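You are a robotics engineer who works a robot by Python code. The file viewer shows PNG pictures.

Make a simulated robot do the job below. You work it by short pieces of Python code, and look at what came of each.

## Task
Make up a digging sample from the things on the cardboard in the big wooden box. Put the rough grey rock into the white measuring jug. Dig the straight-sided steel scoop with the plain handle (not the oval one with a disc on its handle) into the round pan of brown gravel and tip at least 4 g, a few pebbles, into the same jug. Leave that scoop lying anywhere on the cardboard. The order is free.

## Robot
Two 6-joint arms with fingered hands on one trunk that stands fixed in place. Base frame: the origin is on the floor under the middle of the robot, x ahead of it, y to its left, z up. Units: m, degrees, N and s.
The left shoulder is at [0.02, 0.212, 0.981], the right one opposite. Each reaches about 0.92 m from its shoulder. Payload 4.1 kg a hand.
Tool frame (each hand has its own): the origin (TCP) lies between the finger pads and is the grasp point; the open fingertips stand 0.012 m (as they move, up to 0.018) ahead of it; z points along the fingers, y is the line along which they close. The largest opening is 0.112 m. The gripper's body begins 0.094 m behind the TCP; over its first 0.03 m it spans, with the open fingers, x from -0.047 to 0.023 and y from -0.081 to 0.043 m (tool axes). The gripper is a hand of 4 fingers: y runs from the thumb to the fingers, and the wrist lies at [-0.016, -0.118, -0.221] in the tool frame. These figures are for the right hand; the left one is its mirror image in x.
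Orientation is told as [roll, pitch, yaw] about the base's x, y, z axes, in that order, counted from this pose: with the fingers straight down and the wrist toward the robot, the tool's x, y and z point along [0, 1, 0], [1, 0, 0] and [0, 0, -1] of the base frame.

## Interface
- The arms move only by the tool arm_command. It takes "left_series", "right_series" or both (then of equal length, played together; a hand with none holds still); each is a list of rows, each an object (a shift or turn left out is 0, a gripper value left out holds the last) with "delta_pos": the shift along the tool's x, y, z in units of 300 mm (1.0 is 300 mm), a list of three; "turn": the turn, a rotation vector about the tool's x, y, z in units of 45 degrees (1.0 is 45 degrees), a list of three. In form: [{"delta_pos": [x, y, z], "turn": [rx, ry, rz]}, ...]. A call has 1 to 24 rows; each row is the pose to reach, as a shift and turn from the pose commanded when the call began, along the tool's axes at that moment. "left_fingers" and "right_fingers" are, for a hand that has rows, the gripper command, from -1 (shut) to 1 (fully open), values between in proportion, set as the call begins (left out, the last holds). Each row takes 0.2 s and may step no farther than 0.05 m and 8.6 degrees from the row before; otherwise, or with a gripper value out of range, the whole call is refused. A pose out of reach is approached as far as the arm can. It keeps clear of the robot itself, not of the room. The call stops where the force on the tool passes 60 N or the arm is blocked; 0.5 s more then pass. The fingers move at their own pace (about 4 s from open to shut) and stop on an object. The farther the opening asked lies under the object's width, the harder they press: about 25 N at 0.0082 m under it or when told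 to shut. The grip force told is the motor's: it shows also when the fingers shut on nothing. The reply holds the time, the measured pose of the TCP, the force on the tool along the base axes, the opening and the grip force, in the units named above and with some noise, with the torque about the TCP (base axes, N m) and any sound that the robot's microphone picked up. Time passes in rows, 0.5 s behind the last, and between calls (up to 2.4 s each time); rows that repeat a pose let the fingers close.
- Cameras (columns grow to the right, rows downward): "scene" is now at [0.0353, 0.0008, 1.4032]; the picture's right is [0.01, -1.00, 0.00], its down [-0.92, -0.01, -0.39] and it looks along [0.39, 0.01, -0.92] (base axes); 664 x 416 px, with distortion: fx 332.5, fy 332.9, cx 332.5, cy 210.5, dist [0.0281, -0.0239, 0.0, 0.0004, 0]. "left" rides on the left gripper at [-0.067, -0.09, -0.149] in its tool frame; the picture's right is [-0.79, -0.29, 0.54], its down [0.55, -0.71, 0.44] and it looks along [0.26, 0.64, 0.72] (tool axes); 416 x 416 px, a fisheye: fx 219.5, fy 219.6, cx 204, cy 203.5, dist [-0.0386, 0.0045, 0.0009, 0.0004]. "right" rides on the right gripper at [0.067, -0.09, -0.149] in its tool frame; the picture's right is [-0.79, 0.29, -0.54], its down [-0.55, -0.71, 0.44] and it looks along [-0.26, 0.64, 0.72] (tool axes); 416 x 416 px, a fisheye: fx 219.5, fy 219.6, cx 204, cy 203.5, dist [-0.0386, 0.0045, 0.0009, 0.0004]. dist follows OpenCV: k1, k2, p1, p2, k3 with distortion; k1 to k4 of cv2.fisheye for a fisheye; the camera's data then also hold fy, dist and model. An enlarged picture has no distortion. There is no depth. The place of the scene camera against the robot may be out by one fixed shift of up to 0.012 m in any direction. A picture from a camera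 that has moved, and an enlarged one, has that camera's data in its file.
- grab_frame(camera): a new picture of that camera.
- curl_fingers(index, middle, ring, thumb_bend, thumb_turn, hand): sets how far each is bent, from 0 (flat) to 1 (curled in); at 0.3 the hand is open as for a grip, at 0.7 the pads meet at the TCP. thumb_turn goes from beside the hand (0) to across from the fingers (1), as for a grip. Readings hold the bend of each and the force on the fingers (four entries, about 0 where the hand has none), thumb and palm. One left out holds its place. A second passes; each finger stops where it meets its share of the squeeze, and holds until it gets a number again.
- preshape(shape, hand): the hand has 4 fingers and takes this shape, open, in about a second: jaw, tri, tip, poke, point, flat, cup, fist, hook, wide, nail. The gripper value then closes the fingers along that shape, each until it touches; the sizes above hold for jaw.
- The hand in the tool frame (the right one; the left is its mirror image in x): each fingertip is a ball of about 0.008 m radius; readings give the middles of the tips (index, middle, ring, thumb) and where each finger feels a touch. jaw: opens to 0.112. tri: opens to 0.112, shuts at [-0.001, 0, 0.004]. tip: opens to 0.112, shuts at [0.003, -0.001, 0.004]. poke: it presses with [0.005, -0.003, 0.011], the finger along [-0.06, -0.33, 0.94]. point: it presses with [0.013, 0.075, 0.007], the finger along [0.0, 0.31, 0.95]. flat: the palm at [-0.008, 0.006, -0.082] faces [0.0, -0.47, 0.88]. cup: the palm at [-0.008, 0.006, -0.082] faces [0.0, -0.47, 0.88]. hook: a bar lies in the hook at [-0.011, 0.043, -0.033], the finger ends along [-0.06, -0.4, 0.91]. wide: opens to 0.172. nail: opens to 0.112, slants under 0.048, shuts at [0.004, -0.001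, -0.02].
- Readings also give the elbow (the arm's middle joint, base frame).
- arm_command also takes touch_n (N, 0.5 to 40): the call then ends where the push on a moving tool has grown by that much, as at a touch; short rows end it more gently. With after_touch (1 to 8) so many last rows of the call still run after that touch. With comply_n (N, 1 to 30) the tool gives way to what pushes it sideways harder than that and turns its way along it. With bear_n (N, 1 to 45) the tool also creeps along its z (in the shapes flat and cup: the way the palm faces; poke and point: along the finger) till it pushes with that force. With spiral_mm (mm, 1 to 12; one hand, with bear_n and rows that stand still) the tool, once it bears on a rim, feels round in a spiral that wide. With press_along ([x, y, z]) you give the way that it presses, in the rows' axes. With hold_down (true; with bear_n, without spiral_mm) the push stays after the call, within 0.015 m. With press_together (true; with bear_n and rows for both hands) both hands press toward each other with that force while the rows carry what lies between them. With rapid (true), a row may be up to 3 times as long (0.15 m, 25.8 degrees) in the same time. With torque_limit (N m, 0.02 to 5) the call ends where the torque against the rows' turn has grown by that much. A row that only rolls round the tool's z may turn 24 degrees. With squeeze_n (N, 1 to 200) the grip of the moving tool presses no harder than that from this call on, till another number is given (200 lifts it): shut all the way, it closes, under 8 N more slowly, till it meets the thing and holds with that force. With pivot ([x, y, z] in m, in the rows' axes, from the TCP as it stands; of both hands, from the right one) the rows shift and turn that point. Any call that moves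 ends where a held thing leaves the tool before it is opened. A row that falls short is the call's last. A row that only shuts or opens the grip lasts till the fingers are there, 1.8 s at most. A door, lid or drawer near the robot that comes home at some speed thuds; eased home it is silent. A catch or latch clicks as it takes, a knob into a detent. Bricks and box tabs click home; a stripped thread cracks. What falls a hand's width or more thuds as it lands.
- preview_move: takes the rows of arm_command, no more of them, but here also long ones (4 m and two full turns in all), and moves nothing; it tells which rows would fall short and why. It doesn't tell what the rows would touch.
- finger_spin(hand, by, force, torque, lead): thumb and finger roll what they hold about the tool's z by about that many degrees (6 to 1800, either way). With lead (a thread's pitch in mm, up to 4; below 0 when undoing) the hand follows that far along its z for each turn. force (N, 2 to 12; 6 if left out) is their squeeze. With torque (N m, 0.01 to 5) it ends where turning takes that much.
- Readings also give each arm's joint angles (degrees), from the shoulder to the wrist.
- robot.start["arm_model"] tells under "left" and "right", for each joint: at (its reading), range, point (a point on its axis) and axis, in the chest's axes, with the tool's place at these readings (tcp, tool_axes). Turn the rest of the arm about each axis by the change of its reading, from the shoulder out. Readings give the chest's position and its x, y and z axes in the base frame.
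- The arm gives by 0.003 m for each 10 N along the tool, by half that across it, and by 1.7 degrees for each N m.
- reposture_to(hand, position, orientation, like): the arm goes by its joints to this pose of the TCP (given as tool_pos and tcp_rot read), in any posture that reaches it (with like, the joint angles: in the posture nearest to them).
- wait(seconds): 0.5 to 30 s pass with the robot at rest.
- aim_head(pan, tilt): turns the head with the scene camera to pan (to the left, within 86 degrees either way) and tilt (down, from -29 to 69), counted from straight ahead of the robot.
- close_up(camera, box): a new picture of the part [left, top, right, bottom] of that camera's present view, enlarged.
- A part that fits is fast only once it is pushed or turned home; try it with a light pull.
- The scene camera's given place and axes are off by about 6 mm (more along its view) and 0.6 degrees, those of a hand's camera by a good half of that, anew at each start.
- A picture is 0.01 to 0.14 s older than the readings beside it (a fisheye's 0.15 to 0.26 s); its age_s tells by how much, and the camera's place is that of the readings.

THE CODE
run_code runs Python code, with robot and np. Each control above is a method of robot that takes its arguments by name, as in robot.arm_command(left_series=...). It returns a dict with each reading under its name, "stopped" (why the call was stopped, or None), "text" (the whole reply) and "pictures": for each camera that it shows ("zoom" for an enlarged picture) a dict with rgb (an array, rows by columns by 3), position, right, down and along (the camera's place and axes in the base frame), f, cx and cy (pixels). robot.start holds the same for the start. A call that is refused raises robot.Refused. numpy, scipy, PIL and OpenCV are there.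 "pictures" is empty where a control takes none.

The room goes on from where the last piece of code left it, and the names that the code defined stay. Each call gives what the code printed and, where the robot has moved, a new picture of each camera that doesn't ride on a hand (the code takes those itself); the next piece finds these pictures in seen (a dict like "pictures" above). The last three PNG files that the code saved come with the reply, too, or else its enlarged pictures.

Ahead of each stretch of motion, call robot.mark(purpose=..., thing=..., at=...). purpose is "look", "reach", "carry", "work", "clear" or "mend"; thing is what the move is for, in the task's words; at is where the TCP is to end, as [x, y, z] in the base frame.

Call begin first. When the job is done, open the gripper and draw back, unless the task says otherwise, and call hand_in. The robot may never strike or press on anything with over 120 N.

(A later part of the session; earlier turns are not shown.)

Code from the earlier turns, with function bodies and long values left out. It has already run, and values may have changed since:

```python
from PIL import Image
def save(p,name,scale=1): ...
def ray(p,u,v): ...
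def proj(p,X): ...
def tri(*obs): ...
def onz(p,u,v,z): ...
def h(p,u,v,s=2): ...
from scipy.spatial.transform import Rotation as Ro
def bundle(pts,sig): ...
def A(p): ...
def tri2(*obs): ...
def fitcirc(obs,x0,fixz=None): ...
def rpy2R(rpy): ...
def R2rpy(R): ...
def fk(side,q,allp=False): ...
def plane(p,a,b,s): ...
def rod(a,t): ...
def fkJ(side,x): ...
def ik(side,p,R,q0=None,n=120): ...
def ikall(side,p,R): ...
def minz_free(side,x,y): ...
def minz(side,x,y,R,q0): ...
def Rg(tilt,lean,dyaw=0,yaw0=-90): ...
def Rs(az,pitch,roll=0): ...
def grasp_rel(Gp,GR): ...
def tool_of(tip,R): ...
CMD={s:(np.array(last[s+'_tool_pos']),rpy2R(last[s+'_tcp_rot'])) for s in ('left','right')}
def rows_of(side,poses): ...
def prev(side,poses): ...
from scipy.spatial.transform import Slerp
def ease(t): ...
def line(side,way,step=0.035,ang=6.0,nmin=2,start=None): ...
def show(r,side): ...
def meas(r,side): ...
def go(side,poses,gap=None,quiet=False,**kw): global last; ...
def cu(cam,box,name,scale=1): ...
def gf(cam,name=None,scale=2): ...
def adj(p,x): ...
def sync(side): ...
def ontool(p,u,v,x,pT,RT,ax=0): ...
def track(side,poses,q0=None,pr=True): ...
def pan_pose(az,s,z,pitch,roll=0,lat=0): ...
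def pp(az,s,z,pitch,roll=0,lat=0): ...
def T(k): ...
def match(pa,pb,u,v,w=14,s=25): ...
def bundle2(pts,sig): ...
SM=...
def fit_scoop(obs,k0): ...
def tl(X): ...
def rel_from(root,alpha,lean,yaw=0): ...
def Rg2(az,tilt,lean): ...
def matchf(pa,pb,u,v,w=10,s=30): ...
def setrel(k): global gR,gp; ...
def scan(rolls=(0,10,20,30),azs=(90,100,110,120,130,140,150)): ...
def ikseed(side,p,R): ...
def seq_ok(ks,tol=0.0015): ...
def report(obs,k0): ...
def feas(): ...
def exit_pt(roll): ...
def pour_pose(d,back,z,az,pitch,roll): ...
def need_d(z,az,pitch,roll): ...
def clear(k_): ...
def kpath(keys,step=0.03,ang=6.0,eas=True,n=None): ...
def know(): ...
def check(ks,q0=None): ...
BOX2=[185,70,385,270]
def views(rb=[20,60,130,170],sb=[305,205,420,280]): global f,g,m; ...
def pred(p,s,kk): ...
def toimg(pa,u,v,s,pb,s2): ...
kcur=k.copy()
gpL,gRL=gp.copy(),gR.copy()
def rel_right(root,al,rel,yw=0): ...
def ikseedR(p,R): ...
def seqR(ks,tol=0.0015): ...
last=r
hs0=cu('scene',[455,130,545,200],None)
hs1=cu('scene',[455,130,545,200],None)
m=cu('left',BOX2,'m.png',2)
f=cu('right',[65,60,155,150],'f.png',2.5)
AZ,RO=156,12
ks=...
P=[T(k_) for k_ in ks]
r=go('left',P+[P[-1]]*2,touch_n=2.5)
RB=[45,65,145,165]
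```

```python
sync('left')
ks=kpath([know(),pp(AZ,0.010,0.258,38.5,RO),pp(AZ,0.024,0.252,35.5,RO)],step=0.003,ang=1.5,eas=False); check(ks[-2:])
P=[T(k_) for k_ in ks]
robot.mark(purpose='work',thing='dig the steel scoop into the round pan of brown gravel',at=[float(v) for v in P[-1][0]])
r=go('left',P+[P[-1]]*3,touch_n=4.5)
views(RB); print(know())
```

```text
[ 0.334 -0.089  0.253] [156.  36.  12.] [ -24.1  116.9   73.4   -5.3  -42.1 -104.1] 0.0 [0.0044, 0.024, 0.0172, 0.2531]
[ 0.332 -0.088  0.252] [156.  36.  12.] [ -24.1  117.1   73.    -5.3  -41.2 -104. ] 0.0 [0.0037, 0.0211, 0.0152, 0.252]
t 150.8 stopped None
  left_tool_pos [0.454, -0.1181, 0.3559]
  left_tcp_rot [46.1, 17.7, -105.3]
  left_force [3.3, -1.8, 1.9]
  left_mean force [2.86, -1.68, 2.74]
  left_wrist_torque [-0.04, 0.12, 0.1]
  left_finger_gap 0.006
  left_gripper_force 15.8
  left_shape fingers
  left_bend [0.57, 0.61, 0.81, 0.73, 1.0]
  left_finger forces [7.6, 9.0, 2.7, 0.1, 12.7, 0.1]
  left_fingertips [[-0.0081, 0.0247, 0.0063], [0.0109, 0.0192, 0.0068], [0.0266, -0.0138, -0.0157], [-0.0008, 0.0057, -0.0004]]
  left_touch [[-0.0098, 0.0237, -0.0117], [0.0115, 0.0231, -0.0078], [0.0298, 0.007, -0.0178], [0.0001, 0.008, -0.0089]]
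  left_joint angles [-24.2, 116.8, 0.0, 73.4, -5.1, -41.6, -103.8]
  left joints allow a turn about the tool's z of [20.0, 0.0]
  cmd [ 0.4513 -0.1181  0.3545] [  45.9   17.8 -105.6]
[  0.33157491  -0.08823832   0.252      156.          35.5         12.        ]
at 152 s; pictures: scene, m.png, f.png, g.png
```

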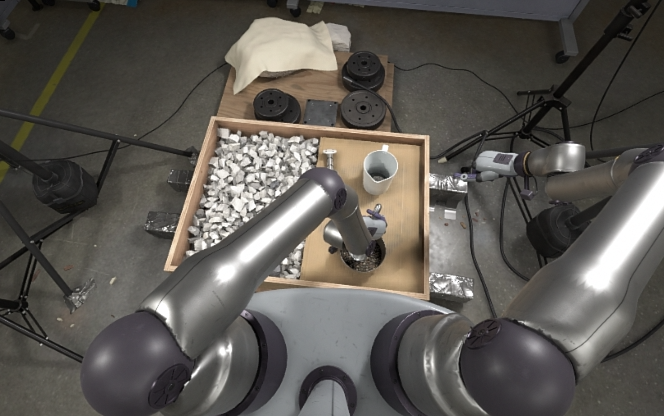

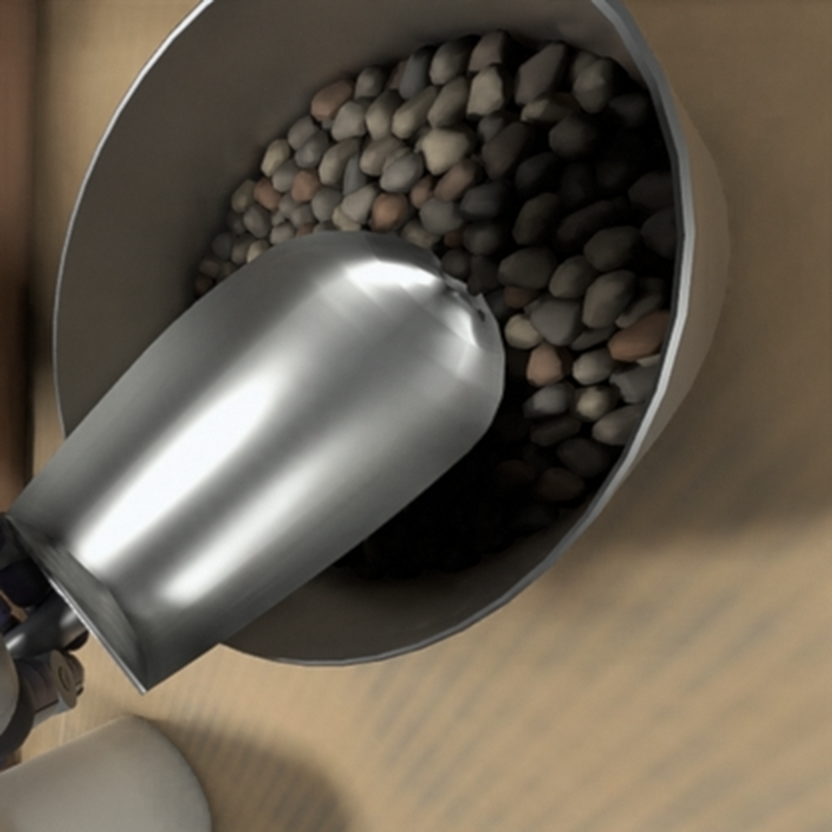

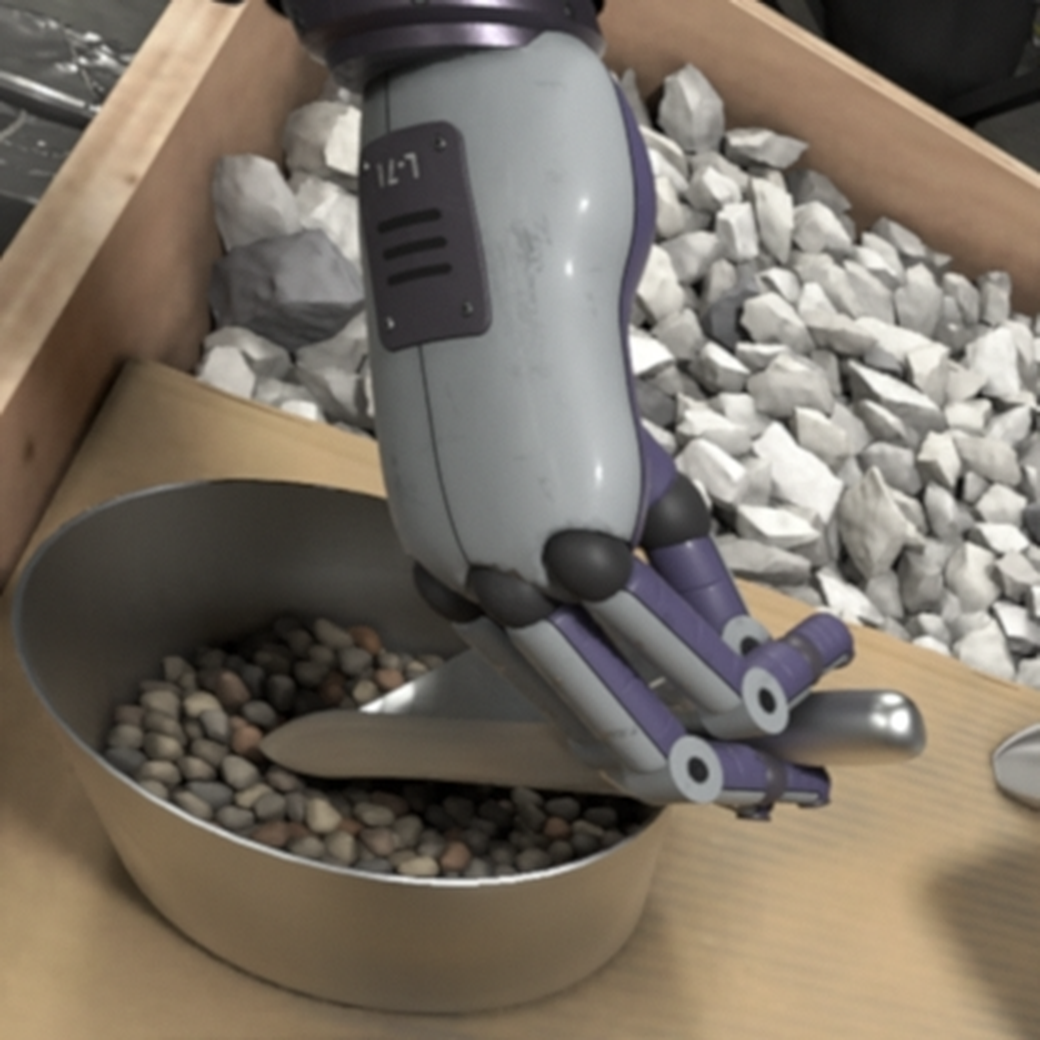

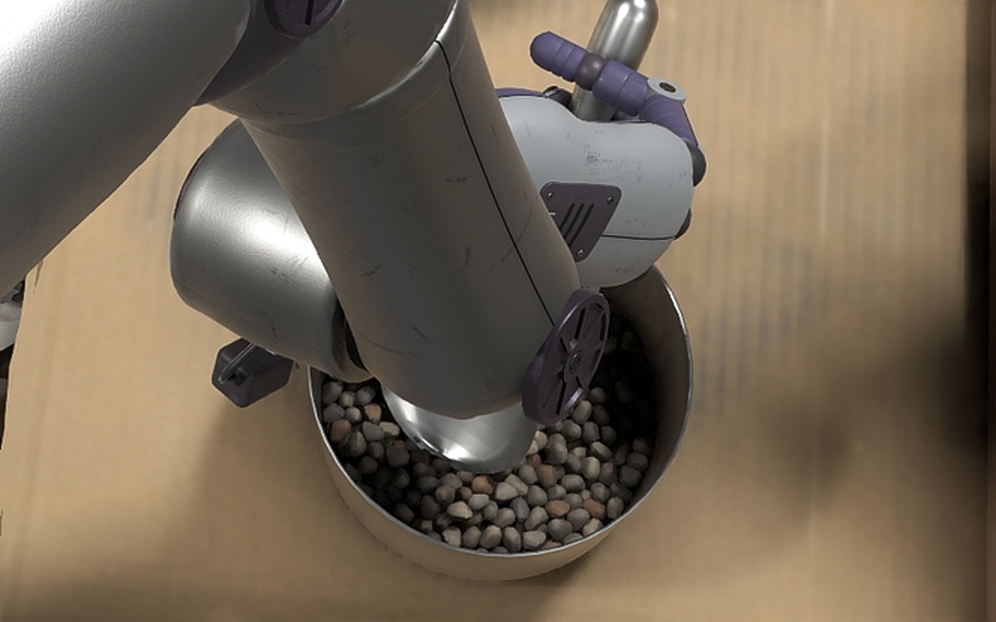

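```python
robot.mark(purpose='mend',thing='grip on the steel scoop handle',at=[float(v) for v in last['left_tool_pos']])
r=robot.curl_fingers(index=0.54,middle=0.56,ring=0.875,thumb_bend=0.62,hand='left'); last=r; show(r,'left')
views(RB,[305,190,420,265])
```

```text
t 153.2 stopped None
  left_tool_pos [0.4516, -0.1186, 0.3547]
  left_tcp_rot [46.1, 17.7, -105.3]
  left_force [2.4, -1.4, 1.9]
  left_mean force [1.9, -1.44, 2.37]
  left_wrist_torque [-0.04, 0.12, 0.14]
  left_finger_gap 0.0211
  left_gripper_force 1.7
  left_shape fingers
  left_bend [0.58, 0.58, 0.85, 0.65, 1.0]
  left_finger forces [4.1, 0.0, 0.0, 0.0, 0.1, 0.0]
  left_fingertips [[-0.0084, 0.0224, 0.0062], [0.0109, 0.0234, 0.0078], [0.0268, -0.0212, -0.0235], [0.0006, -0.0122, 0.0026]]
  left_touch [[-0.0198, 0.0366, -0.0439], None, None, None]
  left_joint angles [-24.2, 116.8, 0.0, 73.5, -5.1, -41.6, -103.7]
at 154 s; pictures: scene, m.png, f.png, g.png
```

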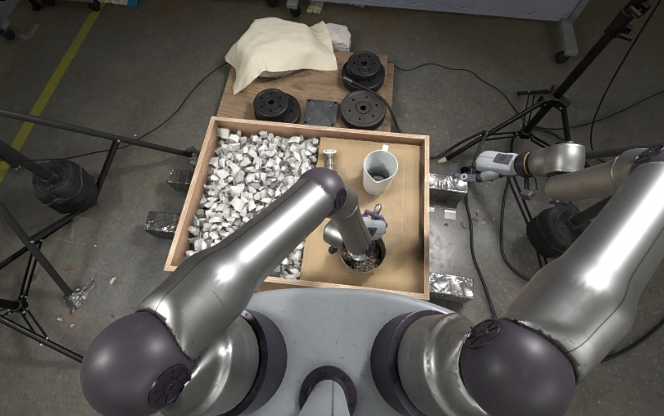

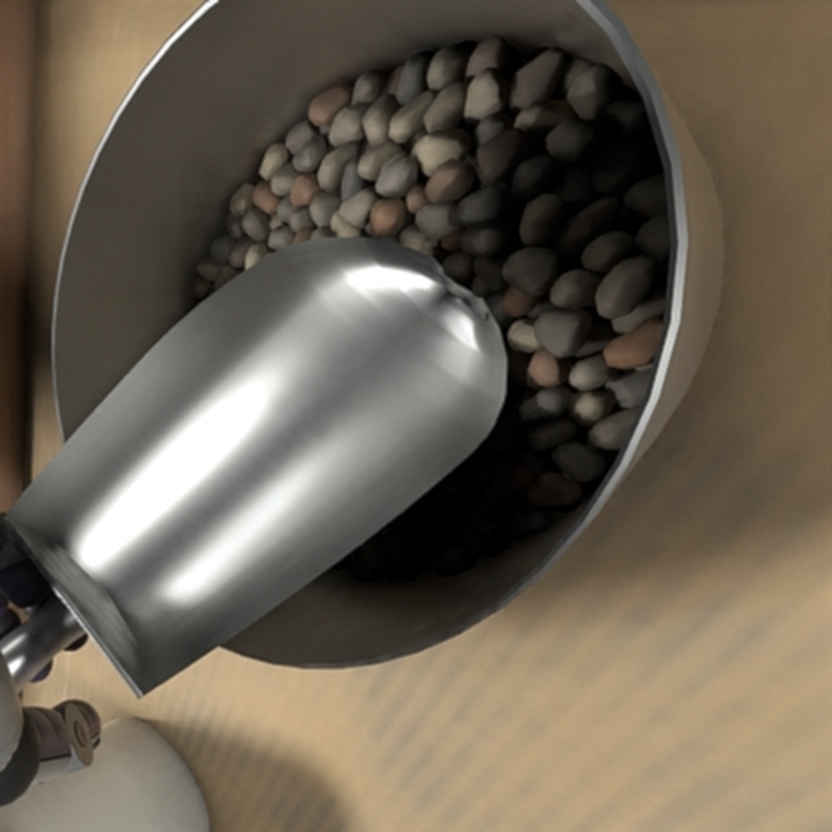

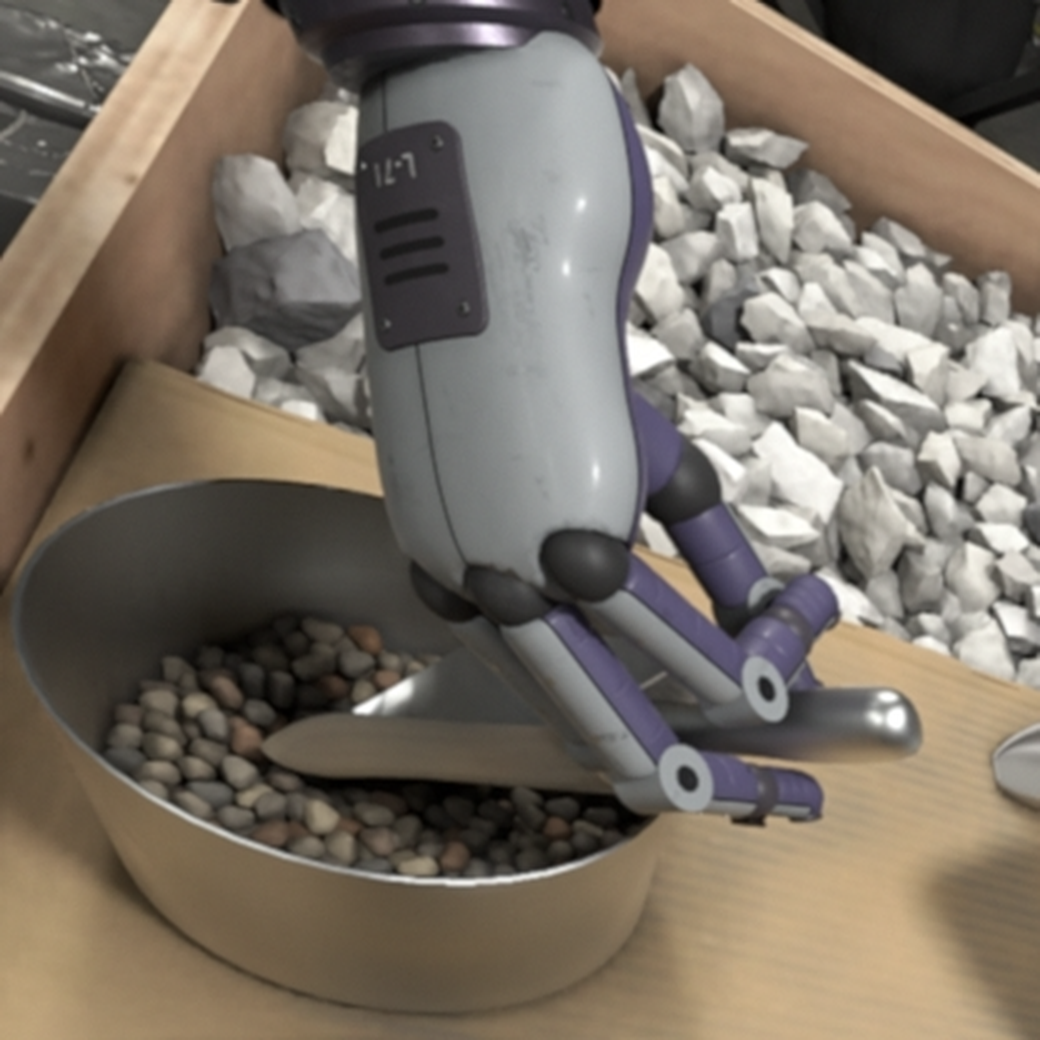

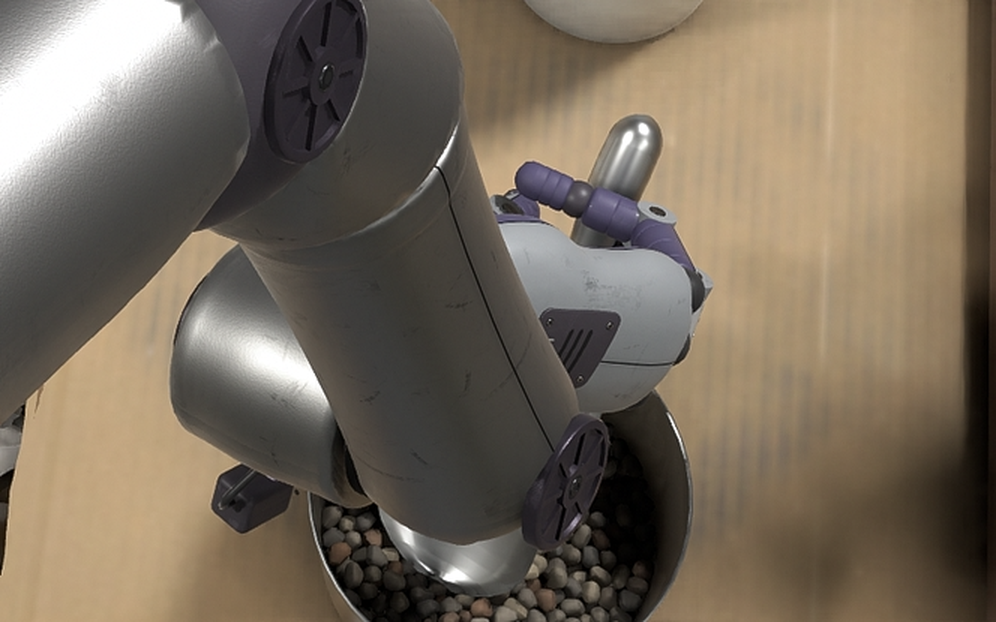

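```python
sync('left')
k=report([('L',h(m,141,697)),('R',h(m,4,516)),('tip',h(m,458,287)),('tip',h(g,452,590,1.5)),('end',h(g,638,140,1.5)),('end',h(f,880,721,2.5)),('tip',h(f,262,745,2.5))],know())
kS=k.copy()
gp,gR=rel_from([-0.026,0.004,-0.010+0.026*np.tan(np.radians(12))],12,-4,0)
for rl in (-12,-8,-4,0,4):
    a,b=rel_from([-0.026,0.004,-0.0045],12,rl,0); Rk=Rs(*kS[3:])
    print(rl,ik('left',kS[:3]+Rk@a,Rk@b,last['left_joint angles']))
```

```text
scoop [  0.3307  -0.0811   0.256  153.8569  34.5577   8.7365] err 4.3 root [-0.0251  0.0143 -0.0167] alpha -5.0 yaw -4.3 rel 28.6 wrist [-0.139 -0.013  0.263]
-12 (array([   4.9,  118. ,    0. ,   56.2, -112.4,  -40.6,  -22.3]), 0.0193)
-8 (array([   3.7,  118. ,    0. ,   57. , -108.9,  -38.1,  -24.1]), 0.0103)
-4 (array([   2.2,  118. ,    0. ,   57.9, -104.6,  -35.5,  -26.4]), 0.0016)
0 (array([ -1.1, 115.9,   0. ,  63.8, -91.8, -31.8, -36. ]), 0.0)
4 (array([ -5. , 114.3,   0. ,  68.6, -77.2, -29.3, -46.4]), 0.0)
at 154 s; pictures: none, as the robot has not moved
```

```python
r=robot.curl_fingers(ring=0.91,hand='left'); last=r; print(r['left_bend'],r['left_fingertips'],r['left_finger forces'])
sync('left'); Rk=Rs(*kS[3:]); p0,R0_=CMD['left']
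a,b=rel_from([-0.027,0.0045,-0.0055],12,0,0); R1=Rk@b; p1=kS[:3]+Rk@a
Hpt=kS[:3]+Rk@(SM['root']+(SM['end']-SM['root'])*0.33)
h0=R0_.T@(Hpt-p0); h1=R1.T@(Hpt-p1); print(h0,h1)
S=Slerp([0,1],Ro.from_matrix([R0_,R1])); n=12; P=[]
for i in range(n):
    t=ease((i+1)/n); R=S(t).as_matrix(); P.append((Hpt-R@(h0+(h1-h0)*min(1,t*1.6)),R))
_=track('left',P[2::3])
robot.mark(purpose='mend',thing='grip on the steel scoop handle',at=[float(v) for v in p1])
r=go('left',P)
views(RB,[305,190,420,265])
```

```text
[0.56, 0.57, 0.91, 0.65, 1.0] [[-0.0082, 0.026, 0.0054], [0.0109, 0.0242, 0.0078], [0.0271, -0.0242, -0.0369], [0.0006, -0.0122, 0.0026]] [1.9, 0.0, 0.0, 0.1, 0.0, 0.0]
[ 0.00084694  0.01243193 -0.01459146] [-0.00167696  0.0045     -0.0108161 ]
[ 0.45  -0.122  0.353] [-20.4 115.4  74.3 -16.8 -37.7 -95.9] 0.0
[ 0.448 -0.127  0.353] [-14.4 113.8  74.4 -37.8 -33.1 -80.3] 0.0
[ 0.446 -0.13   0.352] [ -7.  114.   70.7 -66.5 -30.4 -57.5] 0.0
[ 0.445 -0.131  0.352] [ -1.  116.2  63.1 -92.7 -31.8 -35.2] 0.0
t 160.9 stopped None
  left_tool_pos [0.4462, -0.1297, 0.3517]
  left_tcp_rot [28.7, -7.2, -121.1]
  left_force [0.0, 0.1, 0.0]
  left_wrist_torque [0.03, 0.0, 0.02]
  left_finger_gap 0.0312
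  left_gripper_force 0.0
  left_shape fingers
  left_bend [0.56, 0.56, 0.91, 0.62, 1.0]
  left_finger forces [0.0, 0.0, 0.0, 0.1, 0.1, 0.1]
  left_fingertips [[-0.0078, 0.0254, 0.0071], [0.0106, 0.0258, 0.0051], [0.0271, -0.0242, -0.0369], [0.0016, -0.0189, 0.0024]]
  left_joint angles [-1.0, 115.9, 0.0, 63.7, -92.2, -31.6, -35.6]
  left joints allow a turn about the tool's z of [30.0, -30.0]
  cmd [ 0.4455 -0.131   0.3518] [  28.9   -7.2 -121.1]
at 162 s; pictures: scene, m.png, f.png, g.png
```

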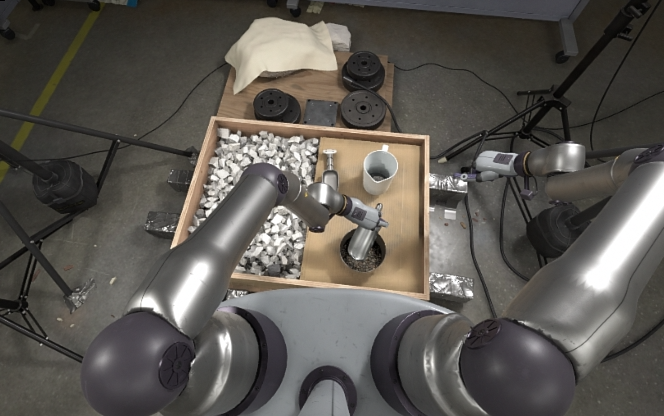

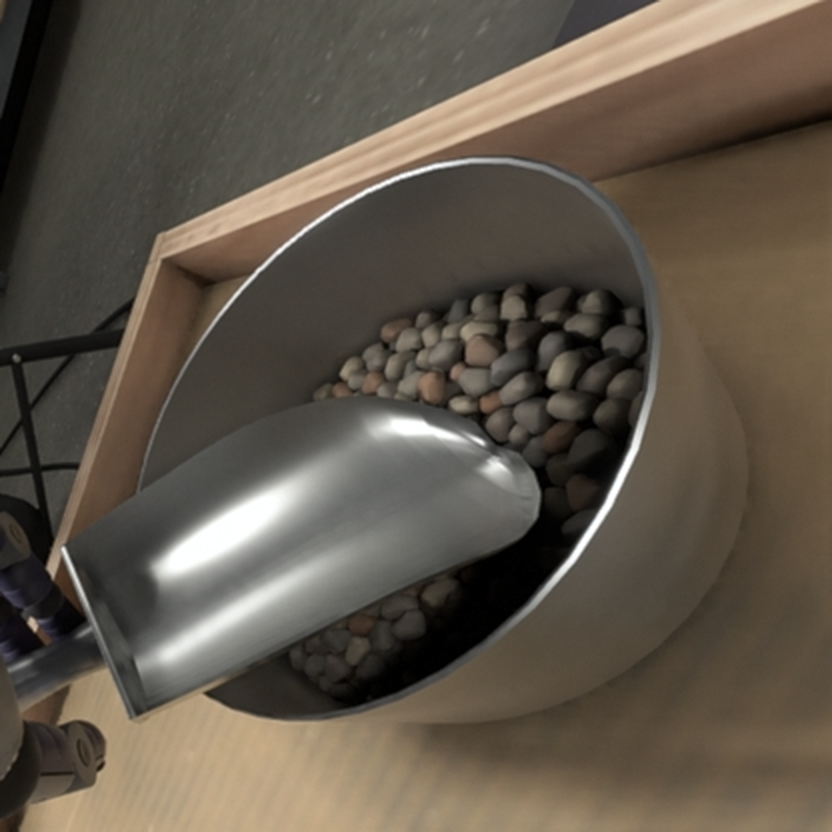

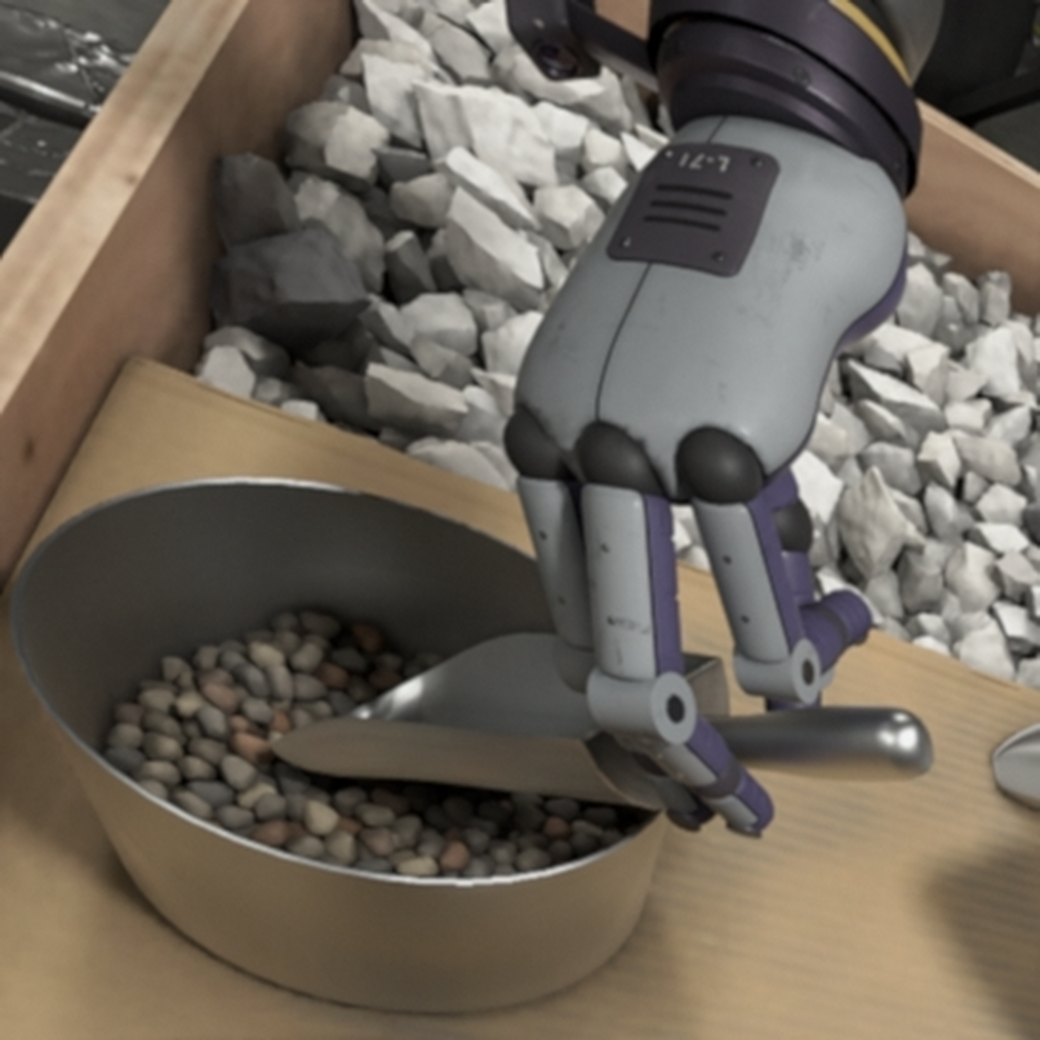

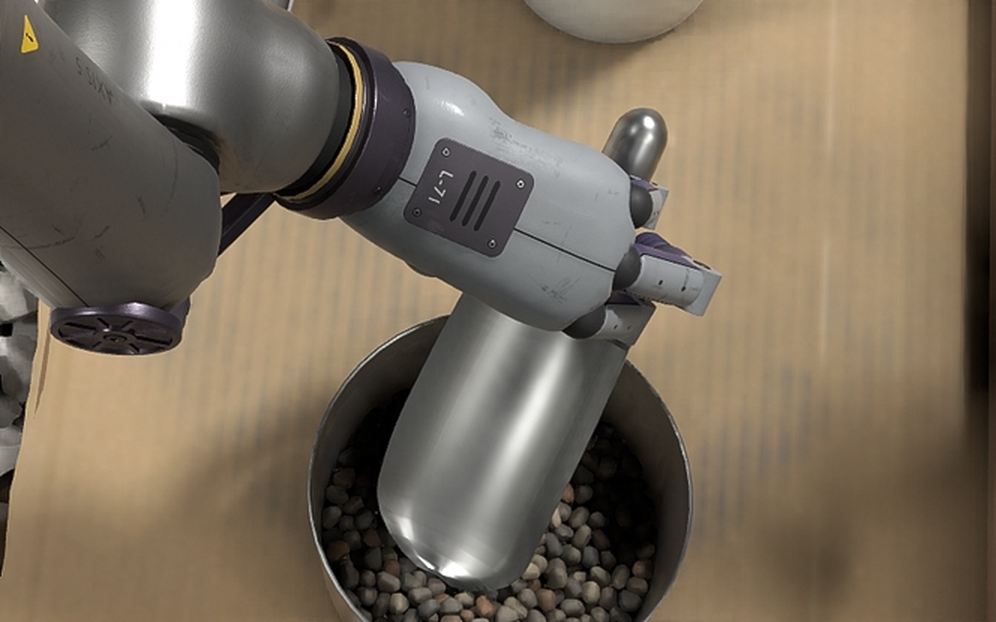

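```python
sync('left')
k=report([('L',h(m,133,721)),('R',h(m,61,548)),('tip',h(m,497,447)),('tip',h(g,452,585,1.5)),('end',h(g,643,134,1.5)),('end',h(f,893,741,2.5)),('tip',h(f,273,746,2.5)),('L',h(f,721,658,2.5)),('R',h(f,583,739,2.5))],kS)
pT,RT=meas(last,'left'); Rk=Rs(*k[3:])
for n in SM: print(n,(k[:3]+Rk@SM[n]).round(4),'tool',(RT.T@(k[:3]+Rk@SM[n]-pT)).round(4))
FT=pT+np.array(last['left_fingertips'])@RT.T
print(((proj(A(f),FT)+0.5)*2.5-0.5).round(0).tolist(),((proj(A(m),FT)+0.5)*2-0.5).round(0).tolist(),clear(k))
g1=cu('left',[165,175,285,295],'g1.png',2)
```

```text
scoop [  0.3342  -0.0827   0.2577 153.3596  33.3069   9.7329] err 4.5 root [-0.0222  0.0059 -0.002 ] alpha 10.7 yaw 0.1 rel 1.2 wrist [-0.187 -0.119  0.235]
L [ 0.437  -0.0899  0.3497] tool [-0.0242 -0.0294 -0.0151]
R [ 0.4003 -0.1486  0.3596] tool [-0.0246  0.0406 -0.0166]
tip [ 0.3317 -0.0804  0.2626] tool [-0.1518  0.0056  0.0201]
root [ 0.4251 -0.1251  0.3436] tool [-0.0222  0.0059 -0.002 ]
end [ 0.4801 -0.1512  0.3931] tool [ 0.0549  0.0061 -0.0166]
[[692.0, 807.0], [747.0, 811.0], [846.0, 622.0], [790.0, 740.0]] [[73.0, 627.0], [32.0, 650.0], [-53.0, 770.0], [85.0, 741.0]] [0.0039, 0.023, 0.017, 0.2577]
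at 164 s; pictures: g1.png
```

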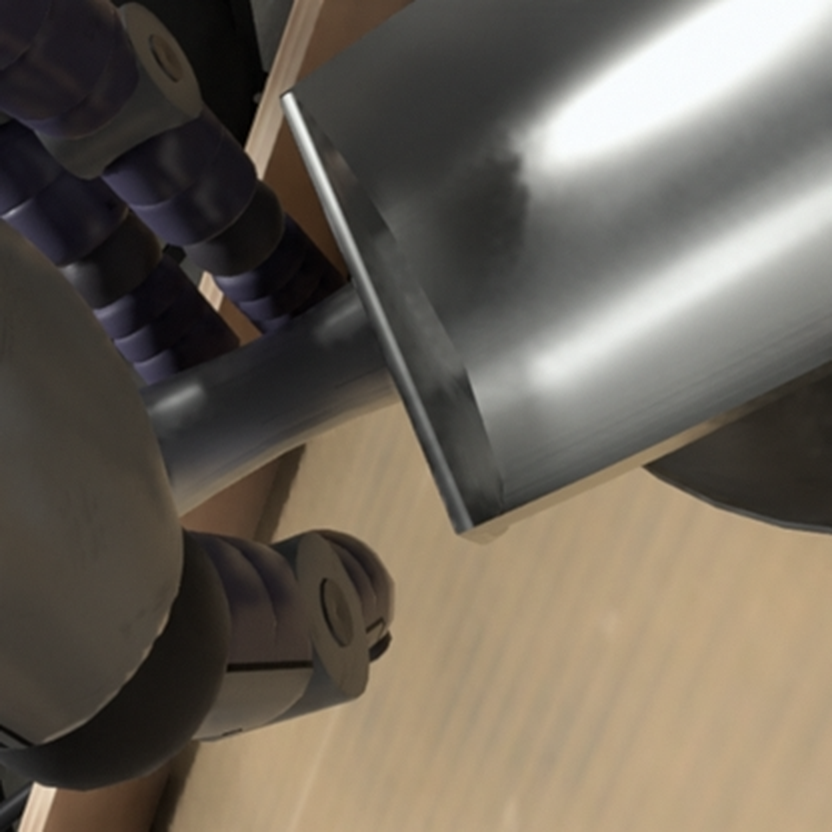

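```python
p0,R0_=CMD['left']; p1=p0+R0_@np.array([0.003,0.0045,0.003])
robot.mark(purpose='mend',thing='grip on the steel scoop handle',at=[float(v) for v in p1])
r=go('left',line('left',[(p1,R0_)]),quiet=True); print(r['left_finger forces'],r['left_force'])
r=robot.curl_fingers(index=0.72,middle=0.70,thumb_bend=0.71,hand='left'); last=r; show(r,'left')
views(RB,[305,190,420,265])
```

```text
[0.0, 0.0, 0.0, 0.0, 0.0, 0.0] [-1.0, -0.3, 1.0]
t 166.6 stopped None
  left_tool_pos [0.4465, -0.1352, 0.3515]
  left_tcp_rot [28.9, -7.1, -121.0]
  left_force [1.1, -0.6, 0.6]
  left_mean force [-0.09, -0.19, -0.03]
  left_wrist_torque [-0.03, -0.04, 0.05]
  left_finger_gap 0.0017
  left_gripper_force 9.8
  left_shape fingers
  left_bend [0.7, 0.7, 0.91, 0.71, 1.0]
  left_finger forces [8.3, 0.4, 1.9, 0.0, 9.5, 0.0]
  left_fingertips [[-0.0067, 0.0096, 0.0048], [0.0105, 0.0075, 0.0039], [0.0271, -0.0242, -0.0369], [0.0014, -0.0062, 0.0029]]
  left_touch [[-0.0075, 0.0107, -0.0104], None, [0.0308, 0.0027, -0.0297], [0.0002, -0.0044, -0.01]]
  left_joint angles [-1.7, 116.5, 0.0, 62.3, -92.4, -31.8, -34.6]
at 168 s; pictures: scene, m.png, f.png, g.png
```

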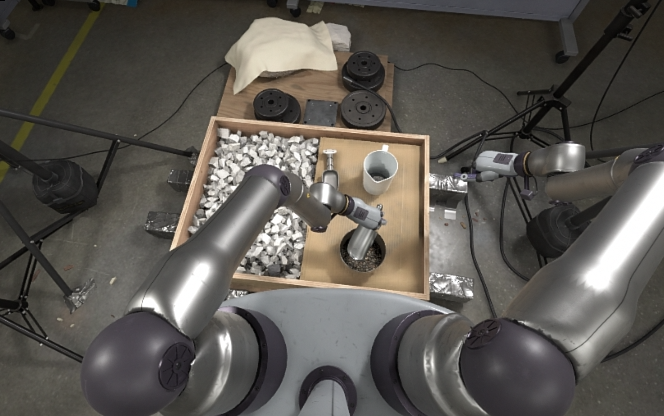

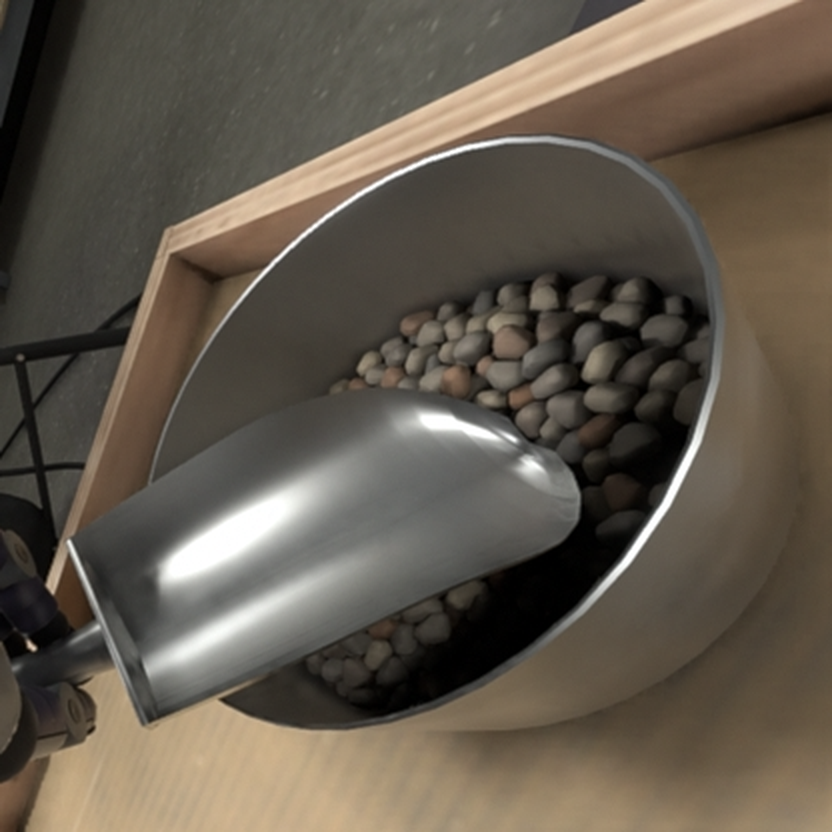

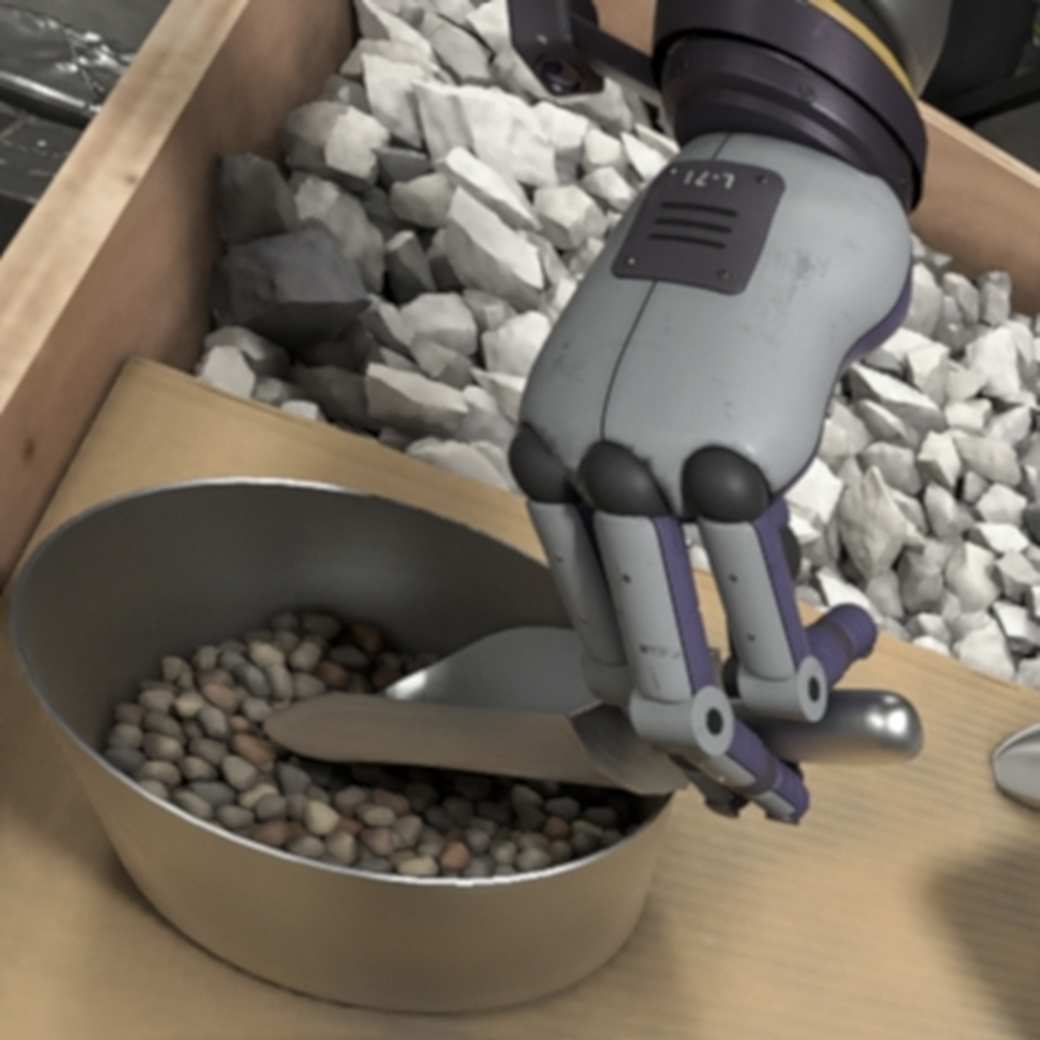

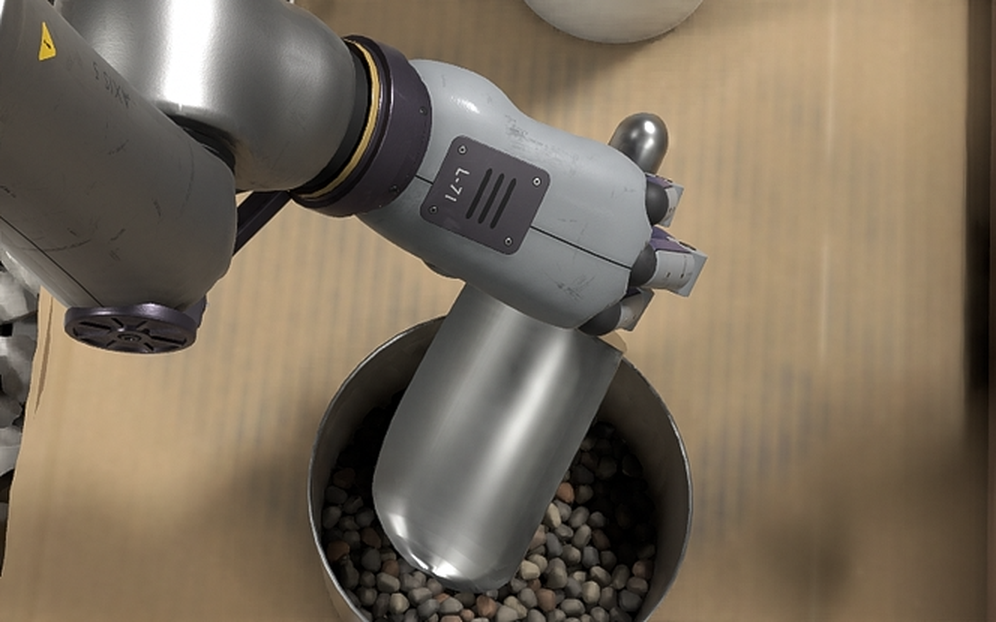

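```python
r=robot.curl_fingers(middle=0.74,hand='left'); last=r; show(r,'left')
r=robot.wait(seconds=1.0); last=r; show(r,'left')
views(RB,[305,190,420,265])
```

```text
t 171.3 stopped None
  left_tool_pos [0.4464, -0.1351, 0.3514]
  left_tcp_rot [28.9, -7.1, -121.1]
  left_force [-0.5, -0.3, 0.2]
  left_mean force [-0.1, -0.27, -0.26]
  left_wrist_torque [-0.01, -0.02, -0.01]
  left_finger_gap 0.0
  left_gripper_force 7.0
  left_shape fingers
  left_bend [0.72, 0.73, 0.91, 0.7, 1.0]
  left_finger forces [4.5, 2.2, 0.8, 0.0, 6.3, 0.1]
  left_fingertips [[-0.0056, 0.0032, 0.002], [0.0115, 0.0006, 0.0014], [0.0277, -0.0241, -0.0379], [-0.0002, -0.0099, 0.004]]
  left_touch [[-0.0068, 0.0036, -0.0092], [0.0108, 0.0051, -0.0111], [0.0297, 0.0029, -0.03], [-0.0006, -0.0095, -0.0111]]
  left_joint angles [-1.7, 116.6, 0.0, 62.3, -92.4, -31.8, -34.6]
t 172.3 stopped None
  left_tool_pos [0.4475, -0.1361, 0.3521]
  left_tcp_rot [28.9, -7.1, -121.1]
  left_force [0.0, -1.3, -2.2]
  left_mean force [0.13, -0.08, -0.43]
  left_wrist_torque [-0.06, -0.01, -0.02]
  left_finger_gap 0.0
  left_gripper_force 3.3
  left_shape fingers
  left_bend [0.73, 0.74, 0.91, 0.66, 1.0]
  left_finger forces [0.8, 2.4, 3.0, 0.0, 0.1, 0.0]
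  left_fingertips [[-0.0068, 0.0007, 0.0016], [0.0105, -0.0003, 0.0009], [0.0277, -0.0257, -0.0367], [0.0001, -0.0094, 0.0027]]
  left_touch [[-0.0074, 0.0037, -0.0168], [0.0099, 0.0029, -0.0095], [0.0292, -0.0007, -0.0298], None]
  left_joint angles [-1.6, 116.6, 0.0, 62.1, -92.6, -31.8, -34.5]
at 173 s; pictures: scene, m.png, f.png, g.png
```

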